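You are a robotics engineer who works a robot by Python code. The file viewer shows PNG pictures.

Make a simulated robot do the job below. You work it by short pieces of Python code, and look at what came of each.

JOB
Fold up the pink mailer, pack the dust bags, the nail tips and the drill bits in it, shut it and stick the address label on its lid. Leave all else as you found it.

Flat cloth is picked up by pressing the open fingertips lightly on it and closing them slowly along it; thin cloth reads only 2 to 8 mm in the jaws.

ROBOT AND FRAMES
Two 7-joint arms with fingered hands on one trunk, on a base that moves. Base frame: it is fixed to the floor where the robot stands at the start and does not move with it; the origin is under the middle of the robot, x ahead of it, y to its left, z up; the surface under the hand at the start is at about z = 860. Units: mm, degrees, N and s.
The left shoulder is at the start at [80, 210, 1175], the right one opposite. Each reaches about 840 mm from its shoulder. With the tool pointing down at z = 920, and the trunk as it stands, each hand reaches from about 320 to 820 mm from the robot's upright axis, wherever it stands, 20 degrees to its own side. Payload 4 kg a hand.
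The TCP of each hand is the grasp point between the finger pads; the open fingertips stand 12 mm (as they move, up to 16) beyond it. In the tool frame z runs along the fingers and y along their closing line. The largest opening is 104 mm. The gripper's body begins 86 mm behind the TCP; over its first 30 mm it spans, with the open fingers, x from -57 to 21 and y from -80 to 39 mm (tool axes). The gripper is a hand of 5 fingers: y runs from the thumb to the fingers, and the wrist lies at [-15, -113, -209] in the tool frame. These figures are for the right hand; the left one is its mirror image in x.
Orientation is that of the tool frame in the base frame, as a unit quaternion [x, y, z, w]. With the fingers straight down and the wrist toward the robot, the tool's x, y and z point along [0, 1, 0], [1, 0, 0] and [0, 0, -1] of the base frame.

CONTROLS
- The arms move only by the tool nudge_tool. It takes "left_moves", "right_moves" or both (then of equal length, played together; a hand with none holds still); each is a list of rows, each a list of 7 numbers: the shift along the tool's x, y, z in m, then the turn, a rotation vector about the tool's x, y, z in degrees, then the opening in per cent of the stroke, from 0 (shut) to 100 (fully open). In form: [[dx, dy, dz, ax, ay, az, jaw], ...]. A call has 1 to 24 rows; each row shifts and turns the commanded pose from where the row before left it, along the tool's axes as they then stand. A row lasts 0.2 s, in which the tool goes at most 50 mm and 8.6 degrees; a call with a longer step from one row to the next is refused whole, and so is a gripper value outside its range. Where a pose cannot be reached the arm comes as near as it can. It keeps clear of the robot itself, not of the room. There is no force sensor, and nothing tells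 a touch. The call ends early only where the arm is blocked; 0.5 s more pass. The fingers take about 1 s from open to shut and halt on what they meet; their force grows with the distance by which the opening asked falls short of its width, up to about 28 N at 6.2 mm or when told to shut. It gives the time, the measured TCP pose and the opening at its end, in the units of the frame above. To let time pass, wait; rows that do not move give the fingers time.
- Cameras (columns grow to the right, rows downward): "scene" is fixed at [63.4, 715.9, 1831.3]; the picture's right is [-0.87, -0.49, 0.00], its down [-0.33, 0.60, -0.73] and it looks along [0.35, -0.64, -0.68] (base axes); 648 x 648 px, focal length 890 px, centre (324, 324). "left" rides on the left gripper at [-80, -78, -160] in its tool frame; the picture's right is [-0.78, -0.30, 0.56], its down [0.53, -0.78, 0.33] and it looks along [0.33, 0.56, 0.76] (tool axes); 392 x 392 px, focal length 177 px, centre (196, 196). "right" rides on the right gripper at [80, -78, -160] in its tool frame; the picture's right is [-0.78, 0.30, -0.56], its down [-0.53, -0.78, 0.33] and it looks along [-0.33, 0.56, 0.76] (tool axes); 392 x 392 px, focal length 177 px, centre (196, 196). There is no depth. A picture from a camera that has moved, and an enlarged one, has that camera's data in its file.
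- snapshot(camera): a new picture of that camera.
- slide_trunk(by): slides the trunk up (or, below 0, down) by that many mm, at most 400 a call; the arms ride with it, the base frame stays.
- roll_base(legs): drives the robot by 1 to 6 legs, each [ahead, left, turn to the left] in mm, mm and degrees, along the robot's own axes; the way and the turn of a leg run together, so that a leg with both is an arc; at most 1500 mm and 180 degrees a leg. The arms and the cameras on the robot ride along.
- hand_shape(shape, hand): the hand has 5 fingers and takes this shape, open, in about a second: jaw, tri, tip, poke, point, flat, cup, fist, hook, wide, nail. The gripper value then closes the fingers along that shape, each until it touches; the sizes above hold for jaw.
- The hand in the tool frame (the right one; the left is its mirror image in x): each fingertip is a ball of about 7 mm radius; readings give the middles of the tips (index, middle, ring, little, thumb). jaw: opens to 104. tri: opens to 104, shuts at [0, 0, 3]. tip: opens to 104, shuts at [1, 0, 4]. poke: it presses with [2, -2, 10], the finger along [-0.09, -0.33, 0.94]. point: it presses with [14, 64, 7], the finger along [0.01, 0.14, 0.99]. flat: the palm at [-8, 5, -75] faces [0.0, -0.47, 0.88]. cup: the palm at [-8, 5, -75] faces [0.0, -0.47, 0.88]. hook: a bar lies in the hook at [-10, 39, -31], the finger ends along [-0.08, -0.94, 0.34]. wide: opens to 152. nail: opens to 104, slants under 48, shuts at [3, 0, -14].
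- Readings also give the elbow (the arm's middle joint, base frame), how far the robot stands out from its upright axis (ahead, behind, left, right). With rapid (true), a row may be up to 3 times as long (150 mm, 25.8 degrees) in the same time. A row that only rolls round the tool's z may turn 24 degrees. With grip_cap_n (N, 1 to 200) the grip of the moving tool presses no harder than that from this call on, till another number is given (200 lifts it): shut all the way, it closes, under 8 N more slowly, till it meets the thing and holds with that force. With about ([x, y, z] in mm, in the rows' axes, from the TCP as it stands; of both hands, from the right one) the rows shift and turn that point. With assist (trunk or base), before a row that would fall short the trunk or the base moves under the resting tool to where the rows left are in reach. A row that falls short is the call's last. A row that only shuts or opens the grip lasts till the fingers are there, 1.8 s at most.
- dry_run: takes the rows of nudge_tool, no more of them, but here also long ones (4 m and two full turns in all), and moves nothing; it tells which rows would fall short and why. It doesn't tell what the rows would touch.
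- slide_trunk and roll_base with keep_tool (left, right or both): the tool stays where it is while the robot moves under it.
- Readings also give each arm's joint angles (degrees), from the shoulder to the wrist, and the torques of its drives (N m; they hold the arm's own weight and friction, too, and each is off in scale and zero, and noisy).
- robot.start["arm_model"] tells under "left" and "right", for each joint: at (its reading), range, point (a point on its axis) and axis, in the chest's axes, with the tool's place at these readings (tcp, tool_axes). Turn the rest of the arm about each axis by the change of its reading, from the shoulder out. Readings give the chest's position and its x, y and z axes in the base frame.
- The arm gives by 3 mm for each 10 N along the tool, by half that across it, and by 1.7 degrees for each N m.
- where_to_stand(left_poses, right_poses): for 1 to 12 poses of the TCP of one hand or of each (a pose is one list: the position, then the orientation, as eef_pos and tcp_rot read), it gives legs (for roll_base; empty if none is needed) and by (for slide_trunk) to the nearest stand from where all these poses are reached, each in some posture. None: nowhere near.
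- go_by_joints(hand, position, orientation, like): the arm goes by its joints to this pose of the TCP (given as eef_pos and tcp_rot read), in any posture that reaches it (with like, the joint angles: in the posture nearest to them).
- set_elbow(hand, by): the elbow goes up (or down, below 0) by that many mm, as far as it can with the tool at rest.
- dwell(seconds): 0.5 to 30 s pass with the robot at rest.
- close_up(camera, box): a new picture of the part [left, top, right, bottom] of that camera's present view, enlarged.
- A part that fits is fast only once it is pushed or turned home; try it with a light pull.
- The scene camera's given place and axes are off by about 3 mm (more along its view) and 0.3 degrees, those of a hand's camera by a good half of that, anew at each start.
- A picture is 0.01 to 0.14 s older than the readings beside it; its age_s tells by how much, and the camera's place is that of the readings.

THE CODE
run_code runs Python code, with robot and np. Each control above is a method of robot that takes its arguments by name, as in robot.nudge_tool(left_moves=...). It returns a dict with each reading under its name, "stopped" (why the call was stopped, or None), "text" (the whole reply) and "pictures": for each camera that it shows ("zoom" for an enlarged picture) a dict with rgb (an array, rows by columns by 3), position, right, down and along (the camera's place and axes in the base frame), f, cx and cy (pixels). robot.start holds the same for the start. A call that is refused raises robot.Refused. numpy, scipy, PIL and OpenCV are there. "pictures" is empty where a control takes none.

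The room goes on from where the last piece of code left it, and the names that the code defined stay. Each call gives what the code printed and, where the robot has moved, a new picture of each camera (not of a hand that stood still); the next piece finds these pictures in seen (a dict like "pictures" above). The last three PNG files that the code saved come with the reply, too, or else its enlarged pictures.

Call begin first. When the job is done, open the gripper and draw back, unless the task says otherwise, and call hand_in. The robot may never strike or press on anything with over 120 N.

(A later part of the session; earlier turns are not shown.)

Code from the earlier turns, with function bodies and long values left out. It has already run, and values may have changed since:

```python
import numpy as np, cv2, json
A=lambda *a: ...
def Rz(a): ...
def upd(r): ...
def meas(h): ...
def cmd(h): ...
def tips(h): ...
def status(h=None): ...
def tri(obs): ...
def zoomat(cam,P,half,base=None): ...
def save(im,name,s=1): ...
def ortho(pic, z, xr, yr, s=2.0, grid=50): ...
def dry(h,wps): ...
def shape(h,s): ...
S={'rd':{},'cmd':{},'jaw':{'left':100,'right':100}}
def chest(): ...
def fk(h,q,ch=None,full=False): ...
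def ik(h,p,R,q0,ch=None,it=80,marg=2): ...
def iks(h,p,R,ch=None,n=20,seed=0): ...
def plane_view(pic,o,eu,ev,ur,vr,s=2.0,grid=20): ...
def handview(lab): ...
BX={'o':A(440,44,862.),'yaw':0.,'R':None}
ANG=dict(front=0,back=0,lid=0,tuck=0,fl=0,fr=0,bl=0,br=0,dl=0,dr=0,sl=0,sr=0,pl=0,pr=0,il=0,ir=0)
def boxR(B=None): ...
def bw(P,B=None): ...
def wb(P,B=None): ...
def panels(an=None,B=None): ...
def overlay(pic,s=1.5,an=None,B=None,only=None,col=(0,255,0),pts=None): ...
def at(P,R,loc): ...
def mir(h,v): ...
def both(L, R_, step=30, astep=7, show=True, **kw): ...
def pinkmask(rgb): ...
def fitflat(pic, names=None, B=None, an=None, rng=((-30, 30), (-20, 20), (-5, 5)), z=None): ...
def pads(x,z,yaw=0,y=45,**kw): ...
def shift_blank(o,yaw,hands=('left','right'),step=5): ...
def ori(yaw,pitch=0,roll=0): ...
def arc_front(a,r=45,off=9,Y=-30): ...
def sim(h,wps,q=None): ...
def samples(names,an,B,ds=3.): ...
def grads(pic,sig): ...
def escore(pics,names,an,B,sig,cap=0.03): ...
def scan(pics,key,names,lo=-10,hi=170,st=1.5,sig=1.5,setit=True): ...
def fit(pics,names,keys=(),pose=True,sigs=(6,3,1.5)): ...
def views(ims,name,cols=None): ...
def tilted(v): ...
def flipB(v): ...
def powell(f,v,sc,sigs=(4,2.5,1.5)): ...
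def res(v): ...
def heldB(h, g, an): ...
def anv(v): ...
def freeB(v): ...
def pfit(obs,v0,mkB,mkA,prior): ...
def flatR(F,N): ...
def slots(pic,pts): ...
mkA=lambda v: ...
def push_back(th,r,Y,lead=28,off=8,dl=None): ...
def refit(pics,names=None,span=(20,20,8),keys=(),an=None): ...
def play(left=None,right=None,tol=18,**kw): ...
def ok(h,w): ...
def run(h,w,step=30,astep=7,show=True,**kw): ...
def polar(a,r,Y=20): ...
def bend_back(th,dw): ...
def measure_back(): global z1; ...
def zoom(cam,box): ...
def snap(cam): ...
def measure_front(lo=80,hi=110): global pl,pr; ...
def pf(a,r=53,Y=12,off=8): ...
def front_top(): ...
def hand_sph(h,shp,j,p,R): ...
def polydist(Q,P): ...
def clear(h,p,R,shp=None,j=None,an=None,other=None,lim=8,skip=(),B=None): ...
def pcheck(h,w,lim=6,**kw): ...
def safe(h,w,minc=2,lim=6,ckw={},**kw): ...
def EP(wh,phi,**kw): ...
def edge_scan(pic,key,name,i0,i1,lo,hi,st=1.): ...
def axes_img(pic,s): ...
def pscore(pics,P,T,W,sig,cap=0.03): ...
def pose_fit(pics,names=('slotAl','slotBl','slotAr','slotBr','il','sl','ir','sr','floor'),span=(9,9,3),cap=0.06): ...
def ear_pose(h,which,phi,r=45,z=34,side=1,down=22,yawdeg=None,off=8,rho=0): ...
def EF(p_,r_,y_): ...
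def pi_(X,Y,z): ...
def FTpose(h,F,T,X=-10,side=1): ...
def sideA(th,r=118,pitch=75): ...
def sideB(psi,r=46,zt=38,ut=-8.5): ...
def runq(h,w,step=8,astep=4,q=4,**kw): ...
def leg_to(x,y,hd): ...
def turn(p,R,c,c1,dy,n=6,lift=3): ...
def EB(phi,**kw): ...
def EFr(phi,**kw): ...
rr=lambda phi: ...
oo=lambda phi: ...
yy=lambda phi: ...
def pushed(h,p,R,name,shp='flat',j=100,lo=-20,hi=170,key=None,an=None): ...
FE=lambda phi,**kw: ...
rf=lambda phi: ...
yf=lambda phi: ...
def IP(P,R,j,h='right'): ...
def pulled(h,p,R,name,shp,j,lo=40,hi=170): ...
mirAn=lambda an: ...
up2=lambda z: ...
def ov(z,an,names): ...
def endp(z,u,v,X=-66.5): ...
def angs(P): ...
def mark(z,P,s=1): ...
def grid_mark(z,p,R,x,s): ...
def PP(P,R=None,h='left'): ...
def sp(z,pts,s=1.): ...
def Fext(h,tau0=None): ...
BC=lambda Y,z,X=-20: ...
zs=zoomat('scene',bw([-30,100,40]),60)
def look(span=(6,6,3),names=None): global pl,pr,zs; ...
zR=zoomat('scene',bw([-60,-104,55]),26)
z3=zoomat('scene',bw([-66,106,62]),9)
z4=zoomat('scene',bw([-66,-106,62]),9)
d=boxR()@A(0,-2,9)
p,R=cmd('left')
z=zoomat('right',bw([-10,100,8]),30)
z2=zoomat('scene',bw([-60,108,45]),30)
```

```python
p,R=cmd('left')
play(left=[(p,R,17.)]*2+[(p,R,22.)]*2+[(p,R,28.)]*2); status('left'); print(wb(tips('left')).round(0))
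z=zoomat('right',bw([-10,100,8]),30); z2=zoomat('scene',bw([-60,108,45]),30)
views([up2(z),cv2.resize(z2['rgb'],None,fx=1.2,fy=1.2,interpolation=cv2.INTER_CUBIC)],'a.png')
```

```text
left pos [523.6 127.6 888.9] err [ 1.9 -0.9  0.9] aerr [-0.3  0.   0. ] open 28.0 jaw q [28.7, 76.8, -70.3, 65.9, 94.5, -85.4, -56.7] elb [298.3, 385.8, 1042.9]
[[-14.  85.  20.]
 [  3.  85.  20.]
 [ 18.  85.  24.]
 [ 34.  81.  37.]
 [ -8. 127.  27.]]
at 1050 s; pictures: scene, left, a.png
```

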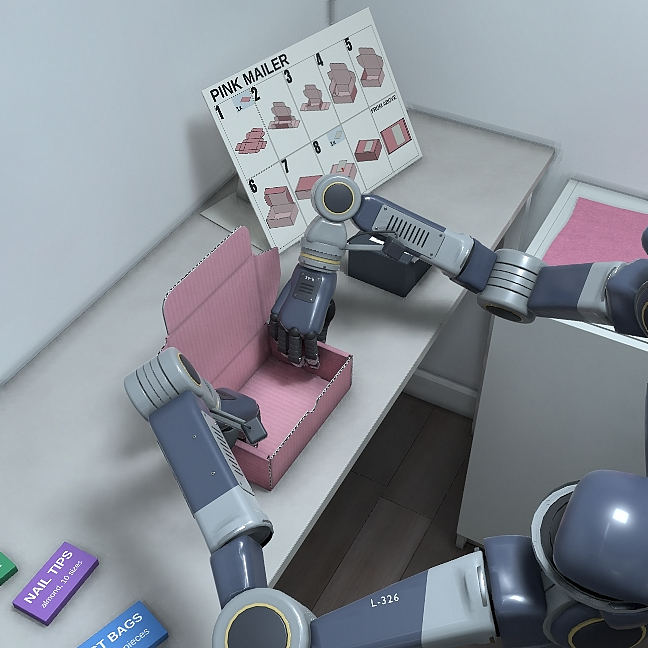

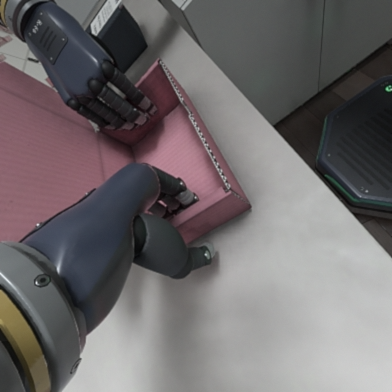

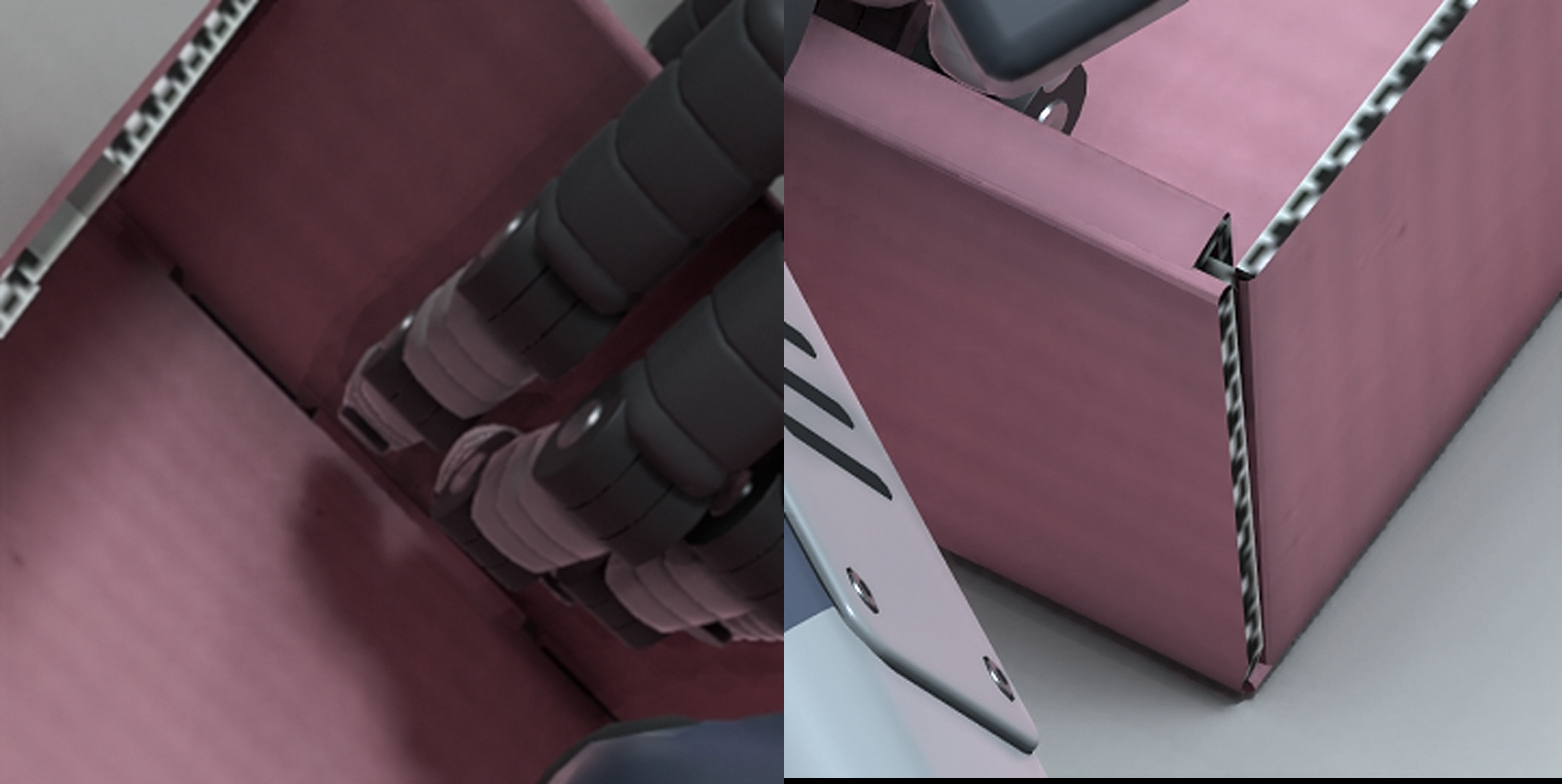

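```python
p,R=cmd('left')
play(left=[(p,R,36.)]*2+[(p,R,46.)]*2); upd(robot.dwell(seconds=2)); status('left'); print(wb(tips('left')).round(0))
z=zoomat('right',bw([-10,100,8]),30); z2=zoomat('scene',bw([-60,108,45]),30)
views([up2(z),cv2.resize(z2['rgb'],None,fx=1.2,fy=1.2,interpolation=cv2.INTER_CUBIC)],'a.png')
```

```text
left pos [523.6 127.6 888.9] err [ 1.9 -0.9  0.9] aerr [-0.3  0.   0. ] open 45.8 jaw q [28.7, 76.8, -70.3, 65.9, 94.5, -85.4, -56.7] elb [298.3, 385.8, 1042.9]
[[-14.  75.  19.]
 [  3.  75.  18.]
 [ 19.  75.  23.]
 [ 35.  70.  36.]
 [ -7. 138.  28.]]
at 1054 s; pictures: scene, left, a.png
```

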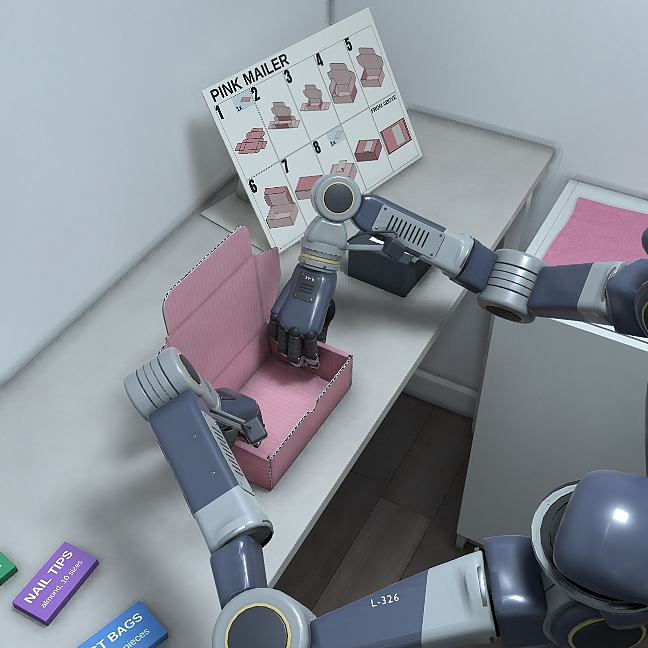

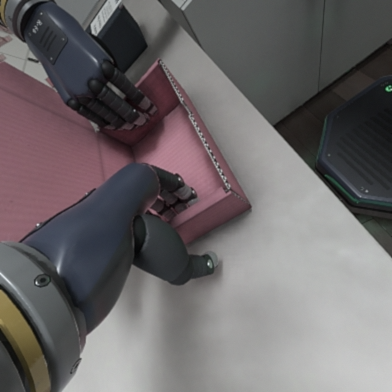

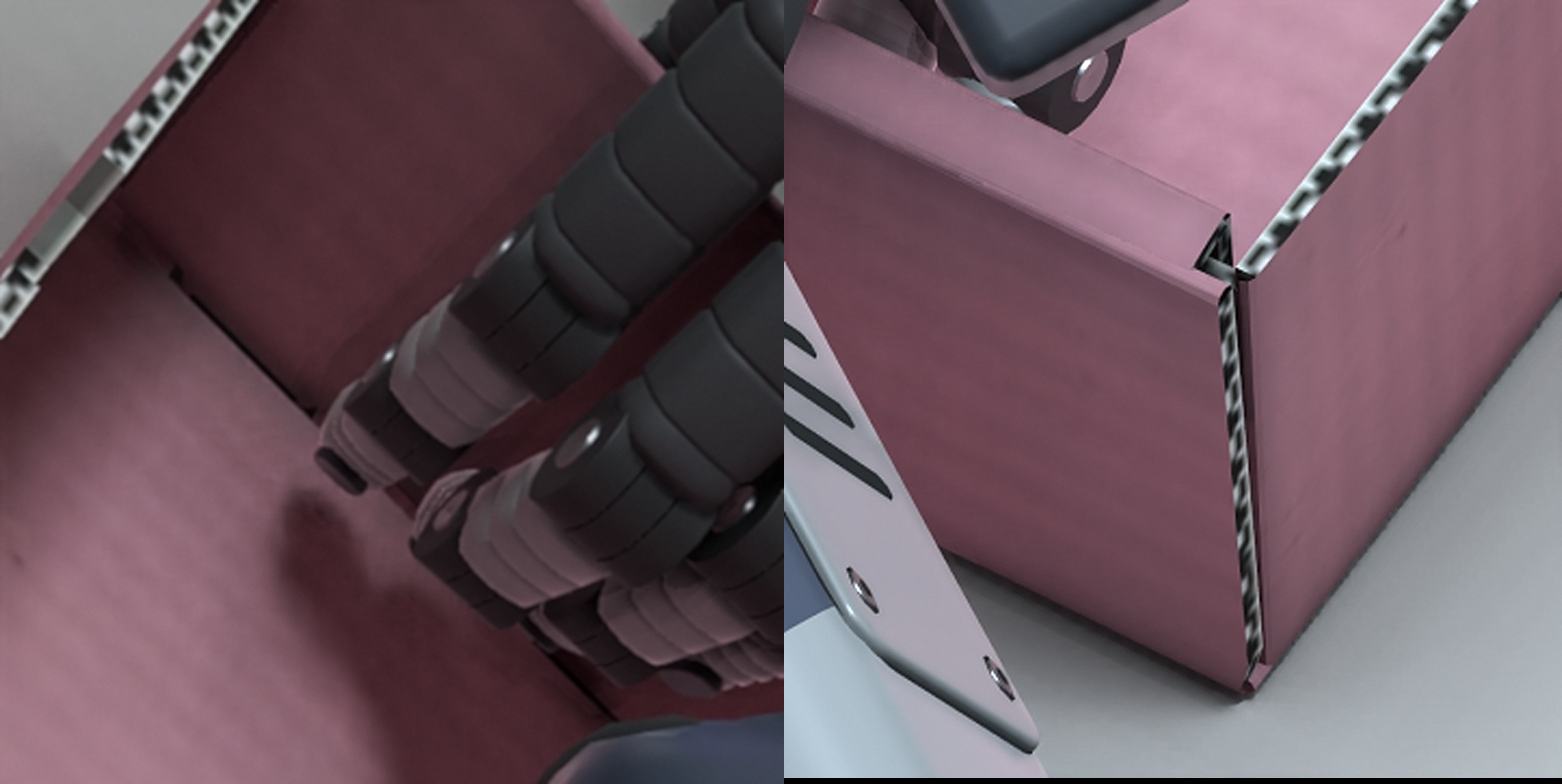

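```python
look((4,4,3))
def GW(pitch,z=22,Y=103.5): 
    R=Rz(BX['yaw'])@ori(-90,pitch); return at(bw([-10,Y,z]),R,A(0,0,3.5)),R
run('left',[(*GW(5),40.),(*GW(15),32.)],step=5,astep=5)
p,R=cmd('left'); play(left=[(p,R,0.)]*2,grip_cap_n=200); print(wb(tips('left')).round(0))
ims=[zoomat('scene',bw([-60,108,45]),30)['rgb']]
run('left',[GW(15,26),GW(5,26),GW(-7,26)],step=3,astep=3); print(wb(tips('left')).round(0))
z2=zoomat('scene',bw([-60,108,45]),30); ims.append(z2['rgb']); z=zoomat('right',bw([-10,100,8]),30)
views(ims,'a.png'); save(z,'b.png',2)
```

```text
fit [533.9  18.6 862. ] -1.4 {} 0.4
left pos [528.4 122.6 889.8] err [ 2.1 -0.6  2.4] aerr [-0.4 -0.3  0. ] open 34.2 jaw q [33.1, 66.5, -60.6, 61.4, 104.2, -84.3, -70.8] elb [272.8, 392.6, 990.2]
[[-15.  95.  26.]
 [  3.  95.  26.]
 [ 21.  95.  29.]
 [ 35.  95.  43.]
 [ -8. 114.  23.]]
left pos [530.  120.1 893.9] err [ 3.7 -1.8  2.4] aerr [-0.4 -0.3 -0.4] open 3.1 jaw q [27.0, 76.6, -68.7, 64.3, 93.9, -86.3, -58.0] elb [301.1, 376.9, 1043.8]
[[ -8.  96.  28.]
 [  5.  95.  28.]
 [ 22.  94.  32.]
 [ 37.  89.  44.]
 [ -5. 113.  30.]]
at 1059 s; pictures: scene, left, a.png, b.png
```

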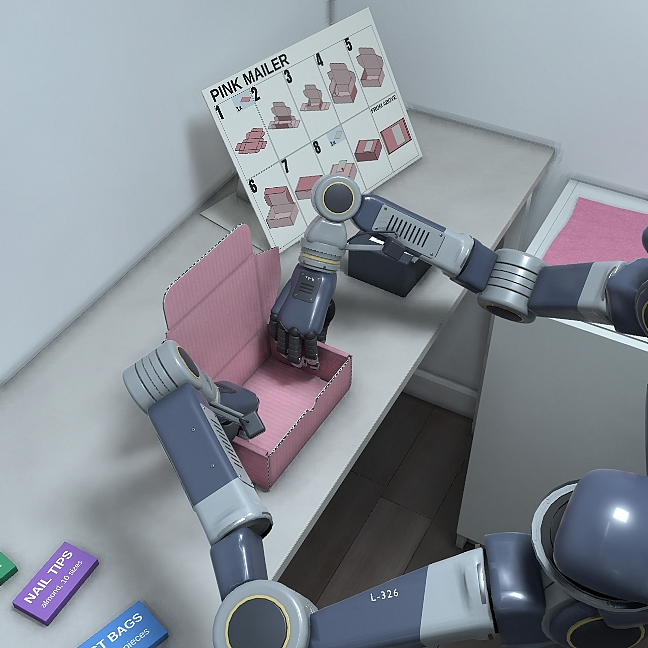

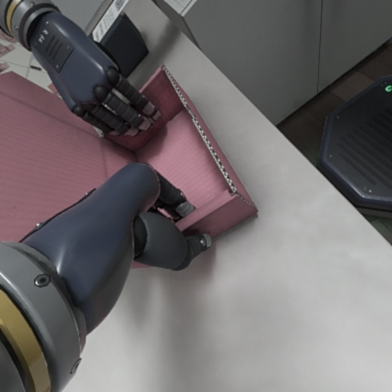

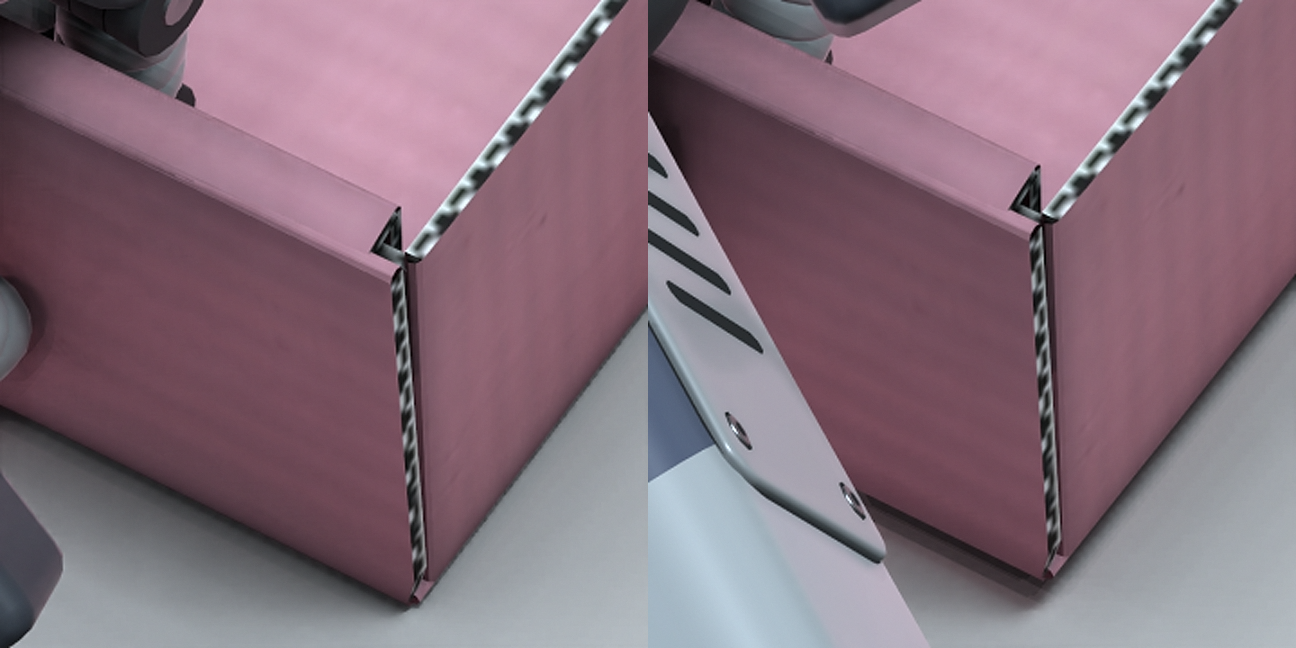

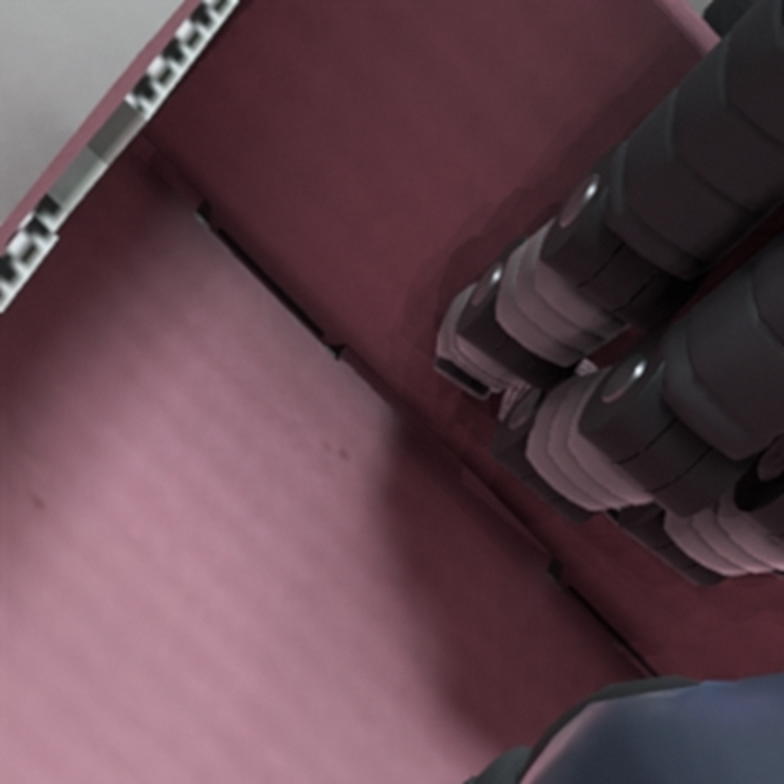

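```python
upd(robot.dwell(seconds=3))
run('left',[GW(-7,22)],step=3,astep=3)
p,R=cmd('left'); pR_,RR_=cmd('right')
js=(12.,12.,17.,22.,28.,36.,40.)
play(left=[(p,R,j) for j in js])
play(right=[(pR_,RR_,j) for j in js]); upd(robot.dwell(seconds=1))
look((4,4,3))
wl=[(bw([-10,104,30]),ori(BX['yaw']-90,0),36.),(bw([-15,104,115]),ori(BX['yaw']-90,0),36.)]
wr=[(bw([-10,-104,38]),ori(BX['yaw']+92,0),36.),(bw([-15,-104,115]),ori(BX['yaw']+92,0),36.)]
ANG.update(sl=90,pl=73,il=107)
pcheck('left',wl); pcheck('right',wr)
run('left',wl,step=12); run('right',wr,step=12)
look((4,4,3))
z=zoomat('right',bw([0,100,15]),40); z2=zoomat('left',bw([0,-100,15]),40)
views([up2(z),up2(z2)],'a.png'); save(overlay(zs,1.3),'b.png')
```

```text
left pos [528.4 120.4 889. ] err [ 2.1 -1.5  1.5] aerr [-0.1 -0.5 -0.2] open 2.6 jaw q [27.0, 76.2, -68.8, 64.2, 93.5, -85.9, -58.0] elb [306.7, 375.7, 1042.0]
fit [532.5  20.5 862. ] -0.8 {} 0.43
left pos [521.7 121.8 978.3] err [ 2.7 -2.9  1.3] aerr [-0.  -0.1  0.1] open 36.5 jaw q [29.2, 82.6, -61.7, 65.2, 101.8, -91.2, -54.2] elb [304.1, 391.5, 1067.3]
right pos [516.5 -84.2 977.1] err [ 0.5 -1.   0.1] aerr [0.1 0.2 0.2] open 37.7 jaw q [20.9, 71.2, -37.7, 66.7, 80.3, -105.7, -53.5] elb [315.0, -302.5, 1007.8]
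fit [532.4  19.8 862. ] -0.7 {} 0.49
at 1075 s; pictures: scene, right, left, a.png, b.png
```

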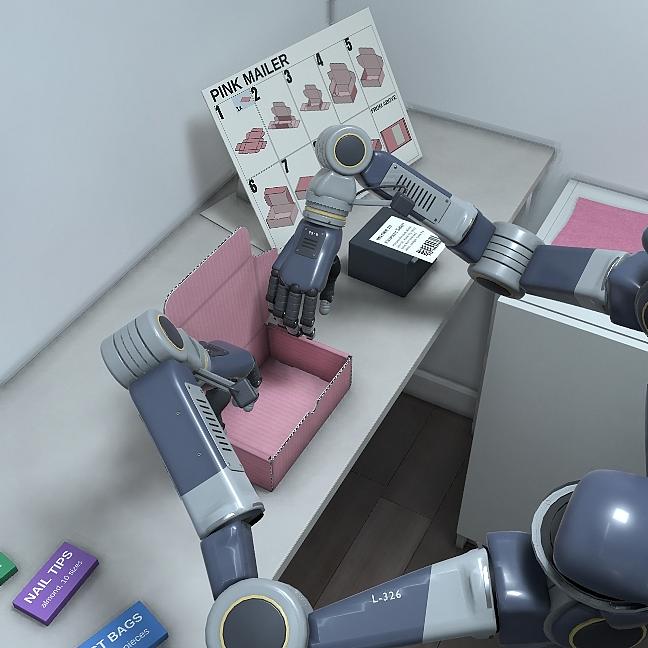

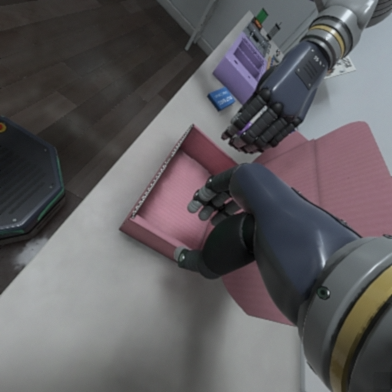

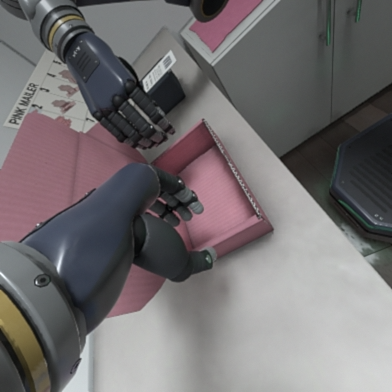

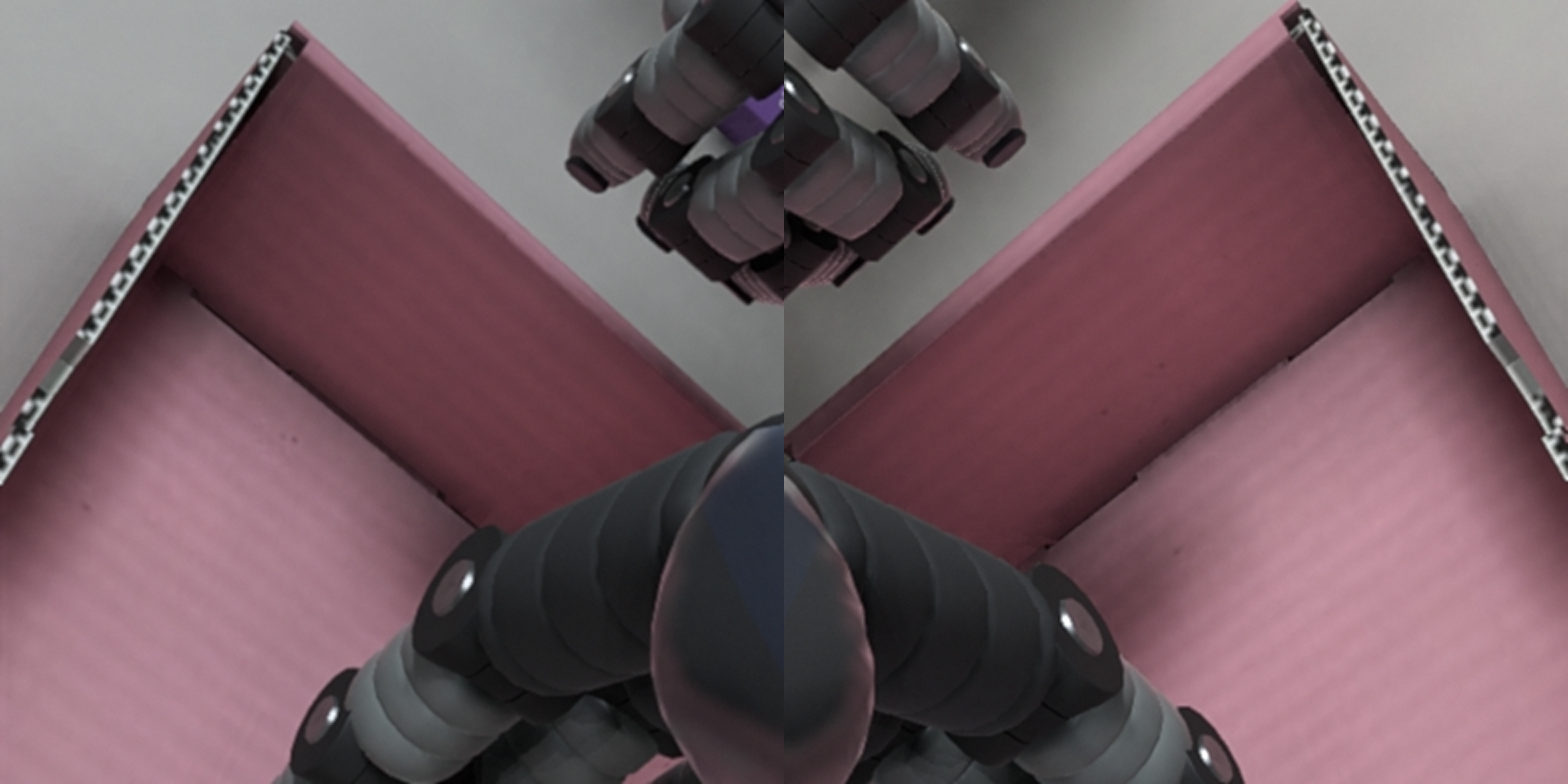

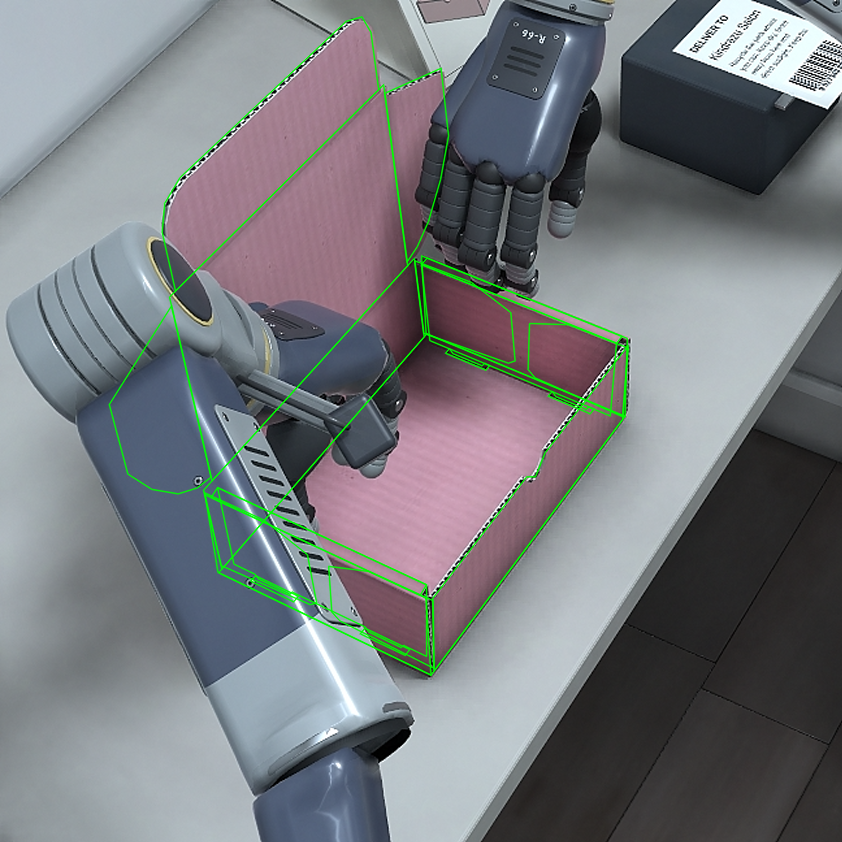

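```python
run('right',[(A(450,-150,1030),ori(60,5),36.),(A(400,-200,1050),ori(40,10),36.)])
run('left',[(A(470,200,1040),ori(-60,0),80.),(A(500,400,1040),ori(0,0),100.)])
pa=snap('left'); za=zoomat('left',A(590,400,870),110)
run('left',[(A(600,470,1060),ori(-15,0),100.)])
pb=snap('left'); zb=zoomat('left',A(590,400,870),110)
views([ortho(za,878,(400,800),(280,540),2.4),ortho(zb,878,(400,800),(280,540),2.4)],'a.png')
views([up2(za),up2(zb)],'b.png')
```

```text
right pos [ 402.2 -201.1 1047.5] err [ 2.2 -1.1 -2.5] aerr [ 0.1 -0.1 -0.1] open 37.7 jaw q [58.8, 65.4, -35.8, 115.2, 82.8, -100.4, 0.2] elb [185.8, -423.3, 984.9]
left pos [ 503.   398.6 1042.5] err [ 3.  -1.4  2.5] aerr [-0.2 -0.2  0.1] open 101.2 jaw q [69.2, 89.6, -61.4, 88.2, 77.7, -82.9, 16.1] elb [142.5, 515.6, 1108.9]
left pos [ 603.2  467.8 1062. ] err [ 3.2 -2.2  2. ] aerr [-0.1 -0.2  0.4] open 101.2 jaw q [51.1, 95.1, -57.3, 42.6, 84.3, -81.6, -24.6] elb [227.9, 474.1, 1136.3]
at 1082 s; pictures: scene, right, left, a.png, b.png
```

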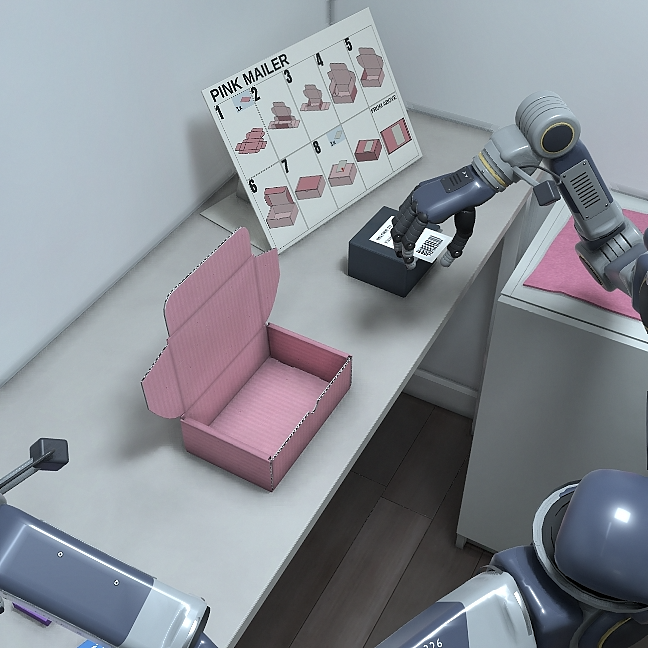

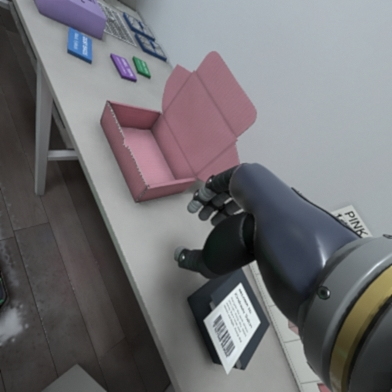

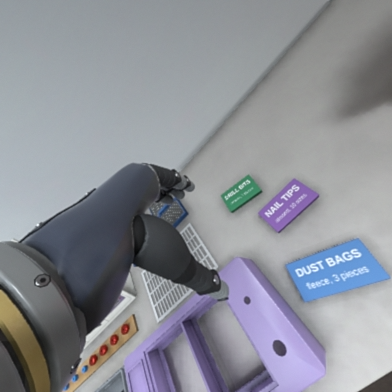

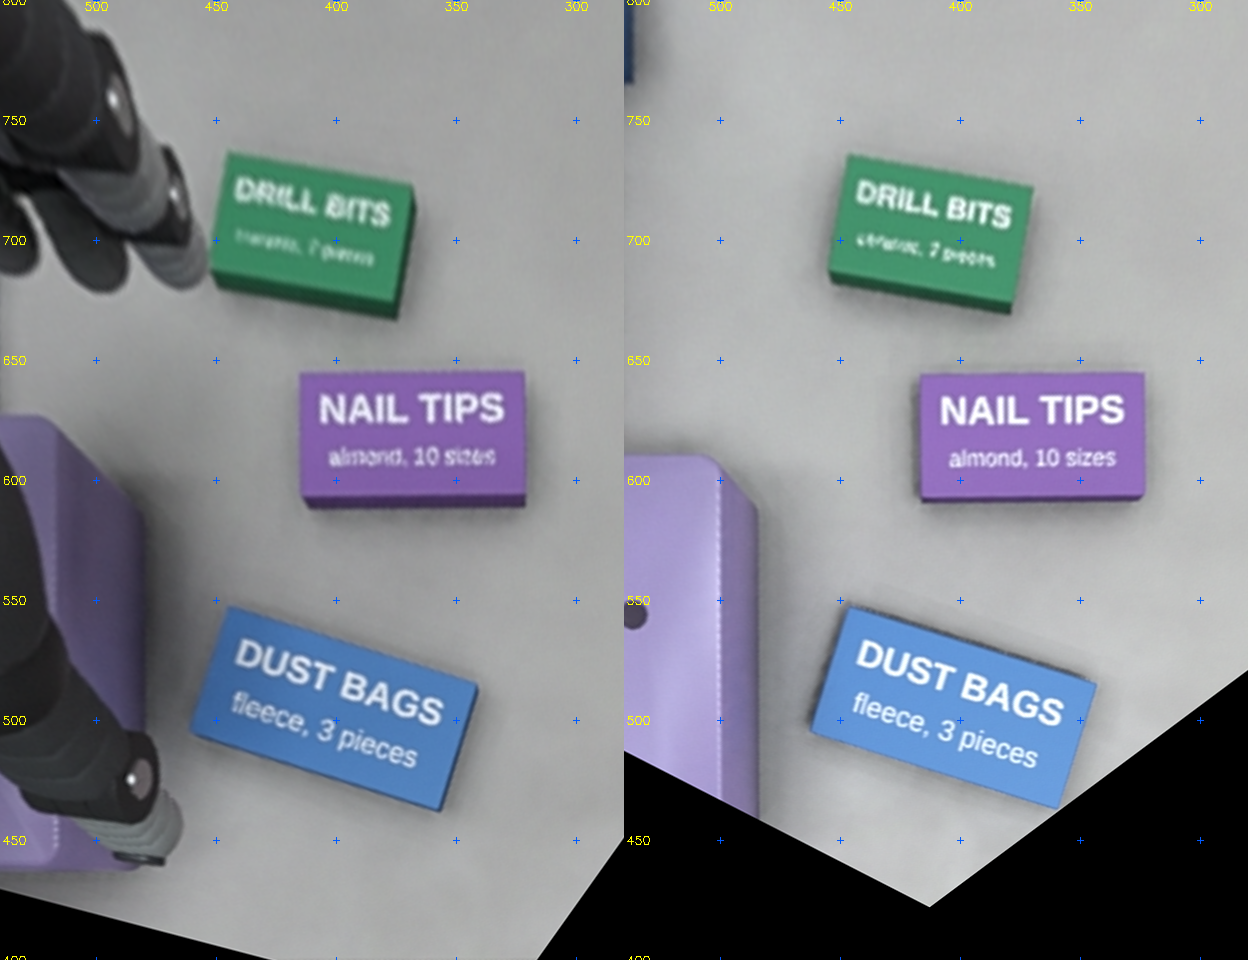

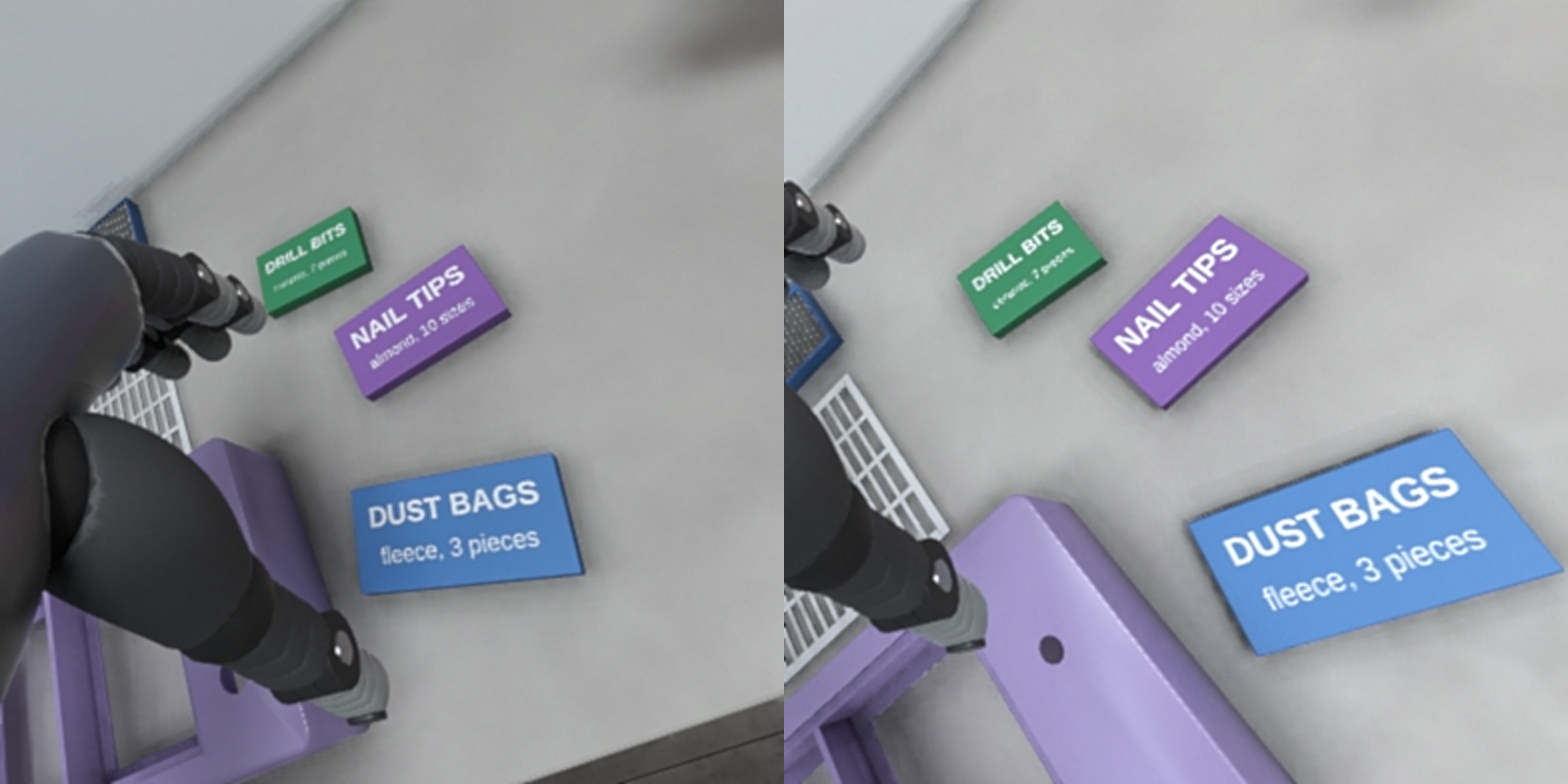

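```python
def t2(a,b): 
    X,e=tri([(za,a[0]/2,a[1]/2),(zb,(b[0]-784)/2,b[1]/2)]); return X.round(1),np.round(e,1)
print('dust',t2((352,491),(1189,521)),t2((553,454),(1449,428)),t2((361,592),(1259,655)))
print('nail',t2((463,245),(1220,215)),t2((334,329),(1090,341)),t2((368,394),(1163,403)))
print('drill',t2((351,206),(1058,200)),t2((367,260),(1105,258)))
PKT=dict(dust=(A(505,400.8),-17.2),nail=(A(619.2,368.1),.4),drill=(A(705.5,410.5),-10))
shape('left','tri'); print(S['rd']['left_fingertips'])
c,yw=PKT['dust']; R=ori(yw,0)
run('left',[(A(c[0],c[1],1000),R,76.),(A(c[0],c[1],905),R,76.)])
print(S['rd']['left_fingertips'],tips('left').round(0))
z=zoomat('left',A(c[0],c[1],878),90); save(mark(z,[A(c[0],c[1],878)]+[A(t[0],t[1],878) for t in tips('left')[[0,1,4]]],2),'a.png')
```

```text
dust (array([548.2, 445.1, 875.4]), array([0.2, 0.2])) (array([515.3, 341.6, 873.3]), array([0.5, 0.5])) (array([495.8, 461.1, 878.9]), array([0.6, 0.6]))
nail (array([646.1, 322. , 875. ]), array([0.6, 0.6])) (array([645. , 415.6, 877. ]), array([2., 2.])) (array([595.5, 413.5, 873.9]), array([0.7, 0.7]))
drill (array([724.6, 368. , 874.5]), array([0.7, 0.7])) (array([673.8, 376.2, 878.6]), array([2.2, 2.2]))
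[[-7.8, 58.6, 3.1], [8.5, 59.2, 3.2], [24.7, -7.2, -49.5], [37.0, -8.5, -55.2], [-0.3, -58.0, 2.5]]
left pos [505.5 399.1 906.3] err [ 0.5 -1.7  1.3] aerr [-0.3 -0.  -0. ] open 81.2 tri q [72.1, 71.0, -69.5, 86.6, 75.3, -71.4, -10.1] elb [122.8, 503.9, 1017.3]
[[-8.7, 46.5, 4.1], [9.4, 46.4, 3.8], [24.8, -7.9, -55.0], [36.1, -7.0, -61.7], [-0.3, -47.7, 3.5]] [[547. 377. 902.]
 [553. 394. 903.]
 [505. 425. 961.]
 [509. 436. 968.]
 [460. 413. 903.]]
at 1086 s; pictures: scene, left, a.png
```

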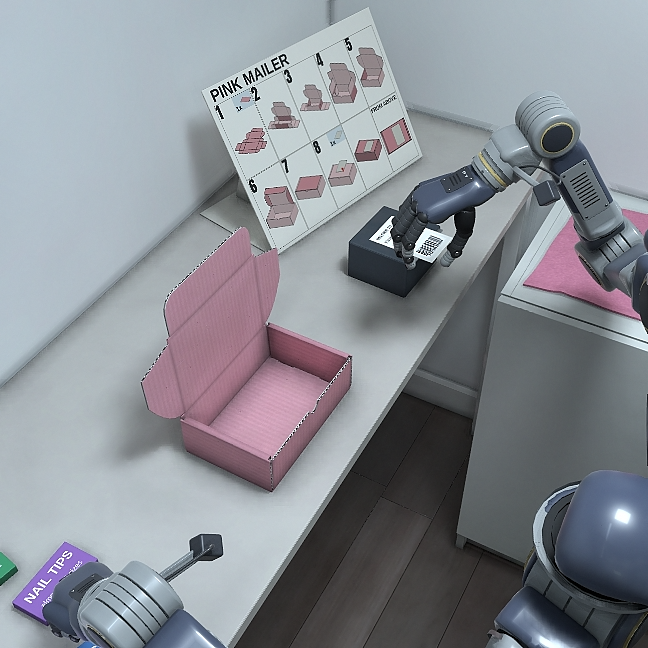

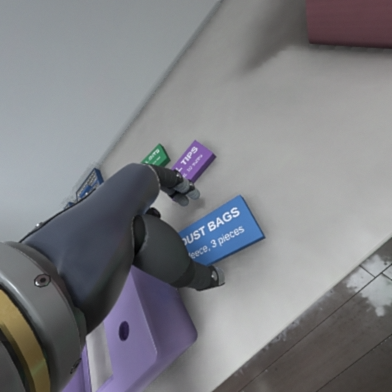

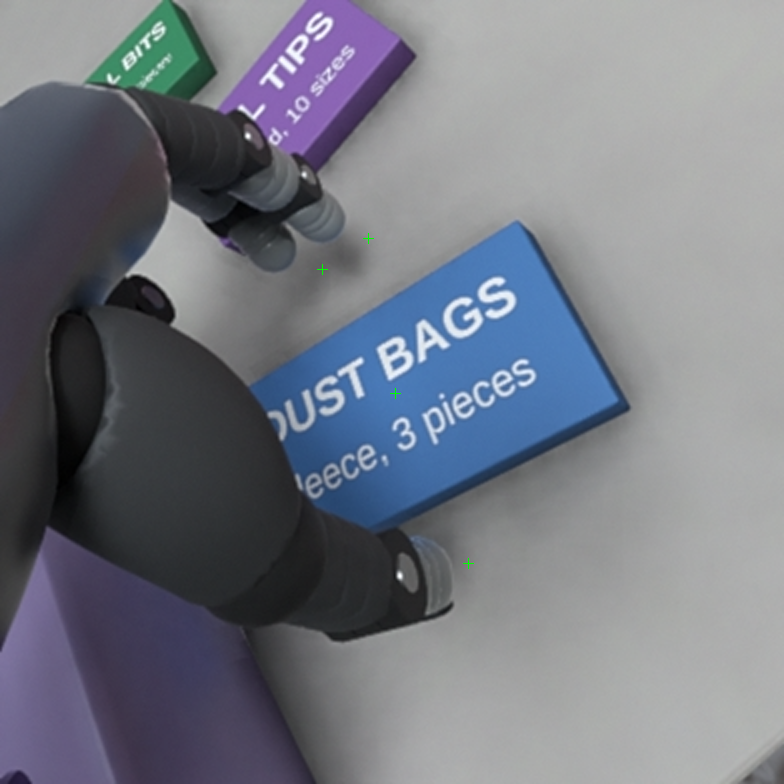

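```python
def pick(name,jo=72.,cap=8,z=871.5):
    c,yw=PKT[name]; R=ori(yw,0); P=A(c[0]+.3,c[1]+1,z)
    run('left',[(P+A(0,0,25),R,jo),(P,R,jo)],step=8)
    play(left=[(P,R,0.)]*2,grip_cap_n=cap); status('left')
    run('left',[(P+A(0,0,10),R),(P+A(0,0,50),R)],step=8)
    print(S['rd']['left_fingertips'])
pick('dust')
pl=snap('left'); save(pl,'a.png',2)
```

```text
left pos [508.2 401.5 873.4] err [ 2.9 -0.3  1.9] aerr [-0.3 -0.   0.1] open 75.1 tri q [72.2, 67.2, -71.5, 85.3, 72.6, -68.7, -12.2] elb [118.5, 496.7, 997.1]
left pos [508.3 401.3 873.8] err [ 3.  -0.5  2.3] aerr [-0.3 -0.  -0.2] open 53.8 tri q [72.2, 67.2, -71.5, 85.3, 72.6, -68.7, -12.2] elb [118.5, 496.7, 997.1]
left pos [505.6 398.8 925.5] err [ 0.3 -3.   4. ] aerr [-0.3 -0.  -0.2] open 50.2 tri q [71.3, 73.4, -67.6, 86.3, 76.9, -73.5, -9.2] elb [124.7, 502.3, 1026.9]
[[-10.1, 31.3, 4.0], [9.1, 31.6, 3.9], [24.8, -5.1, -64.8], [36.5, -5.9, -70.5], [-0.1, -34.9, 2.8]]
at 1091 s; pictures: scene, left, a.png
```

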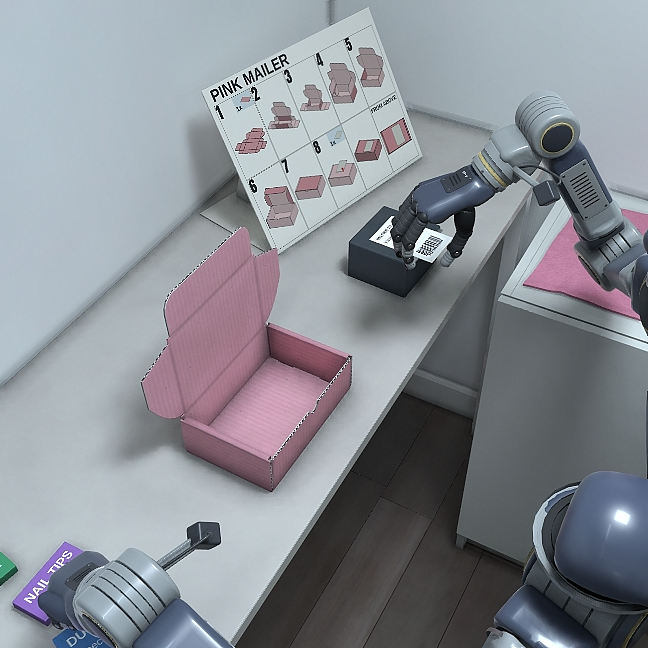

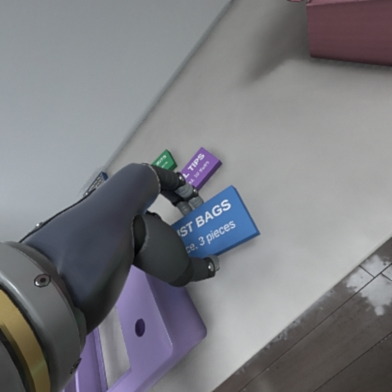

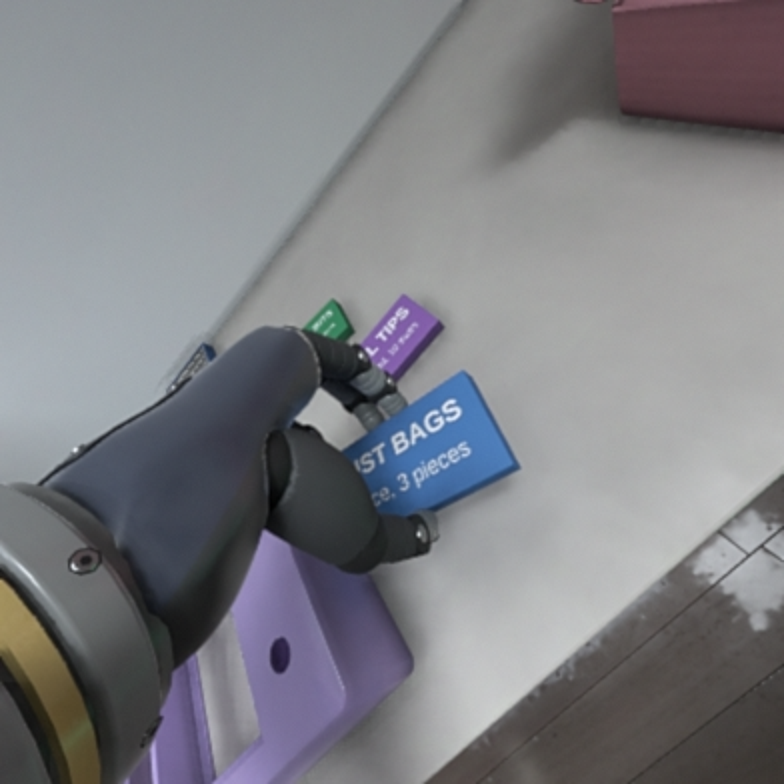

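```python
Rb=ori(BX['yaw']-90,0)
w=[(A(495,370,985),ori(-20,0)),(A(490,200,985),ori(-75,0)),(bw([-5,60,115]),Rb),(bw([1,-22,110]),Rb),(bw([1,-22,80]),Rb)]
safe('left',w)
print(clear('left',bw([1,-22,13]),Rb,j=60,lim=12))
def rect(c,l,wd,z): return A([bw([c[0]+a*l/2,c[1]+b*wd/2,z]) for a,b in((1,1),(1,-1),(-1,-1),(-1,1))])
zs=zoomat('scene',bw([0,0,40]),110); zr=zoomat('right',bw([0,0,40]),70)
m=wb(meas('left')[0]); print(m)
views([overlay(zs,1.2,pts=rect(m,108.6,55,m[2]+2)),overlay(zr,2,pts=rect(m,108.6,55,m[2]+2))],'a.png')
```

```text
left pos [537.   -4.1 943.6] err [ 3.9 -1.9  1.6] aerr [-0.2  0.1  0.1] open 49.9 tri q [12.0, 82.0, -66.6, 56.2, 98.3, -80.2, -50.0] elb [341.9, 308.4, 1072.3]
floor:midtip+1 ir:mid1+8 table:midtip+2
[  4.94 -23.85  81.6 ]
at 1096 s; pictures: scene, left, a.png
```

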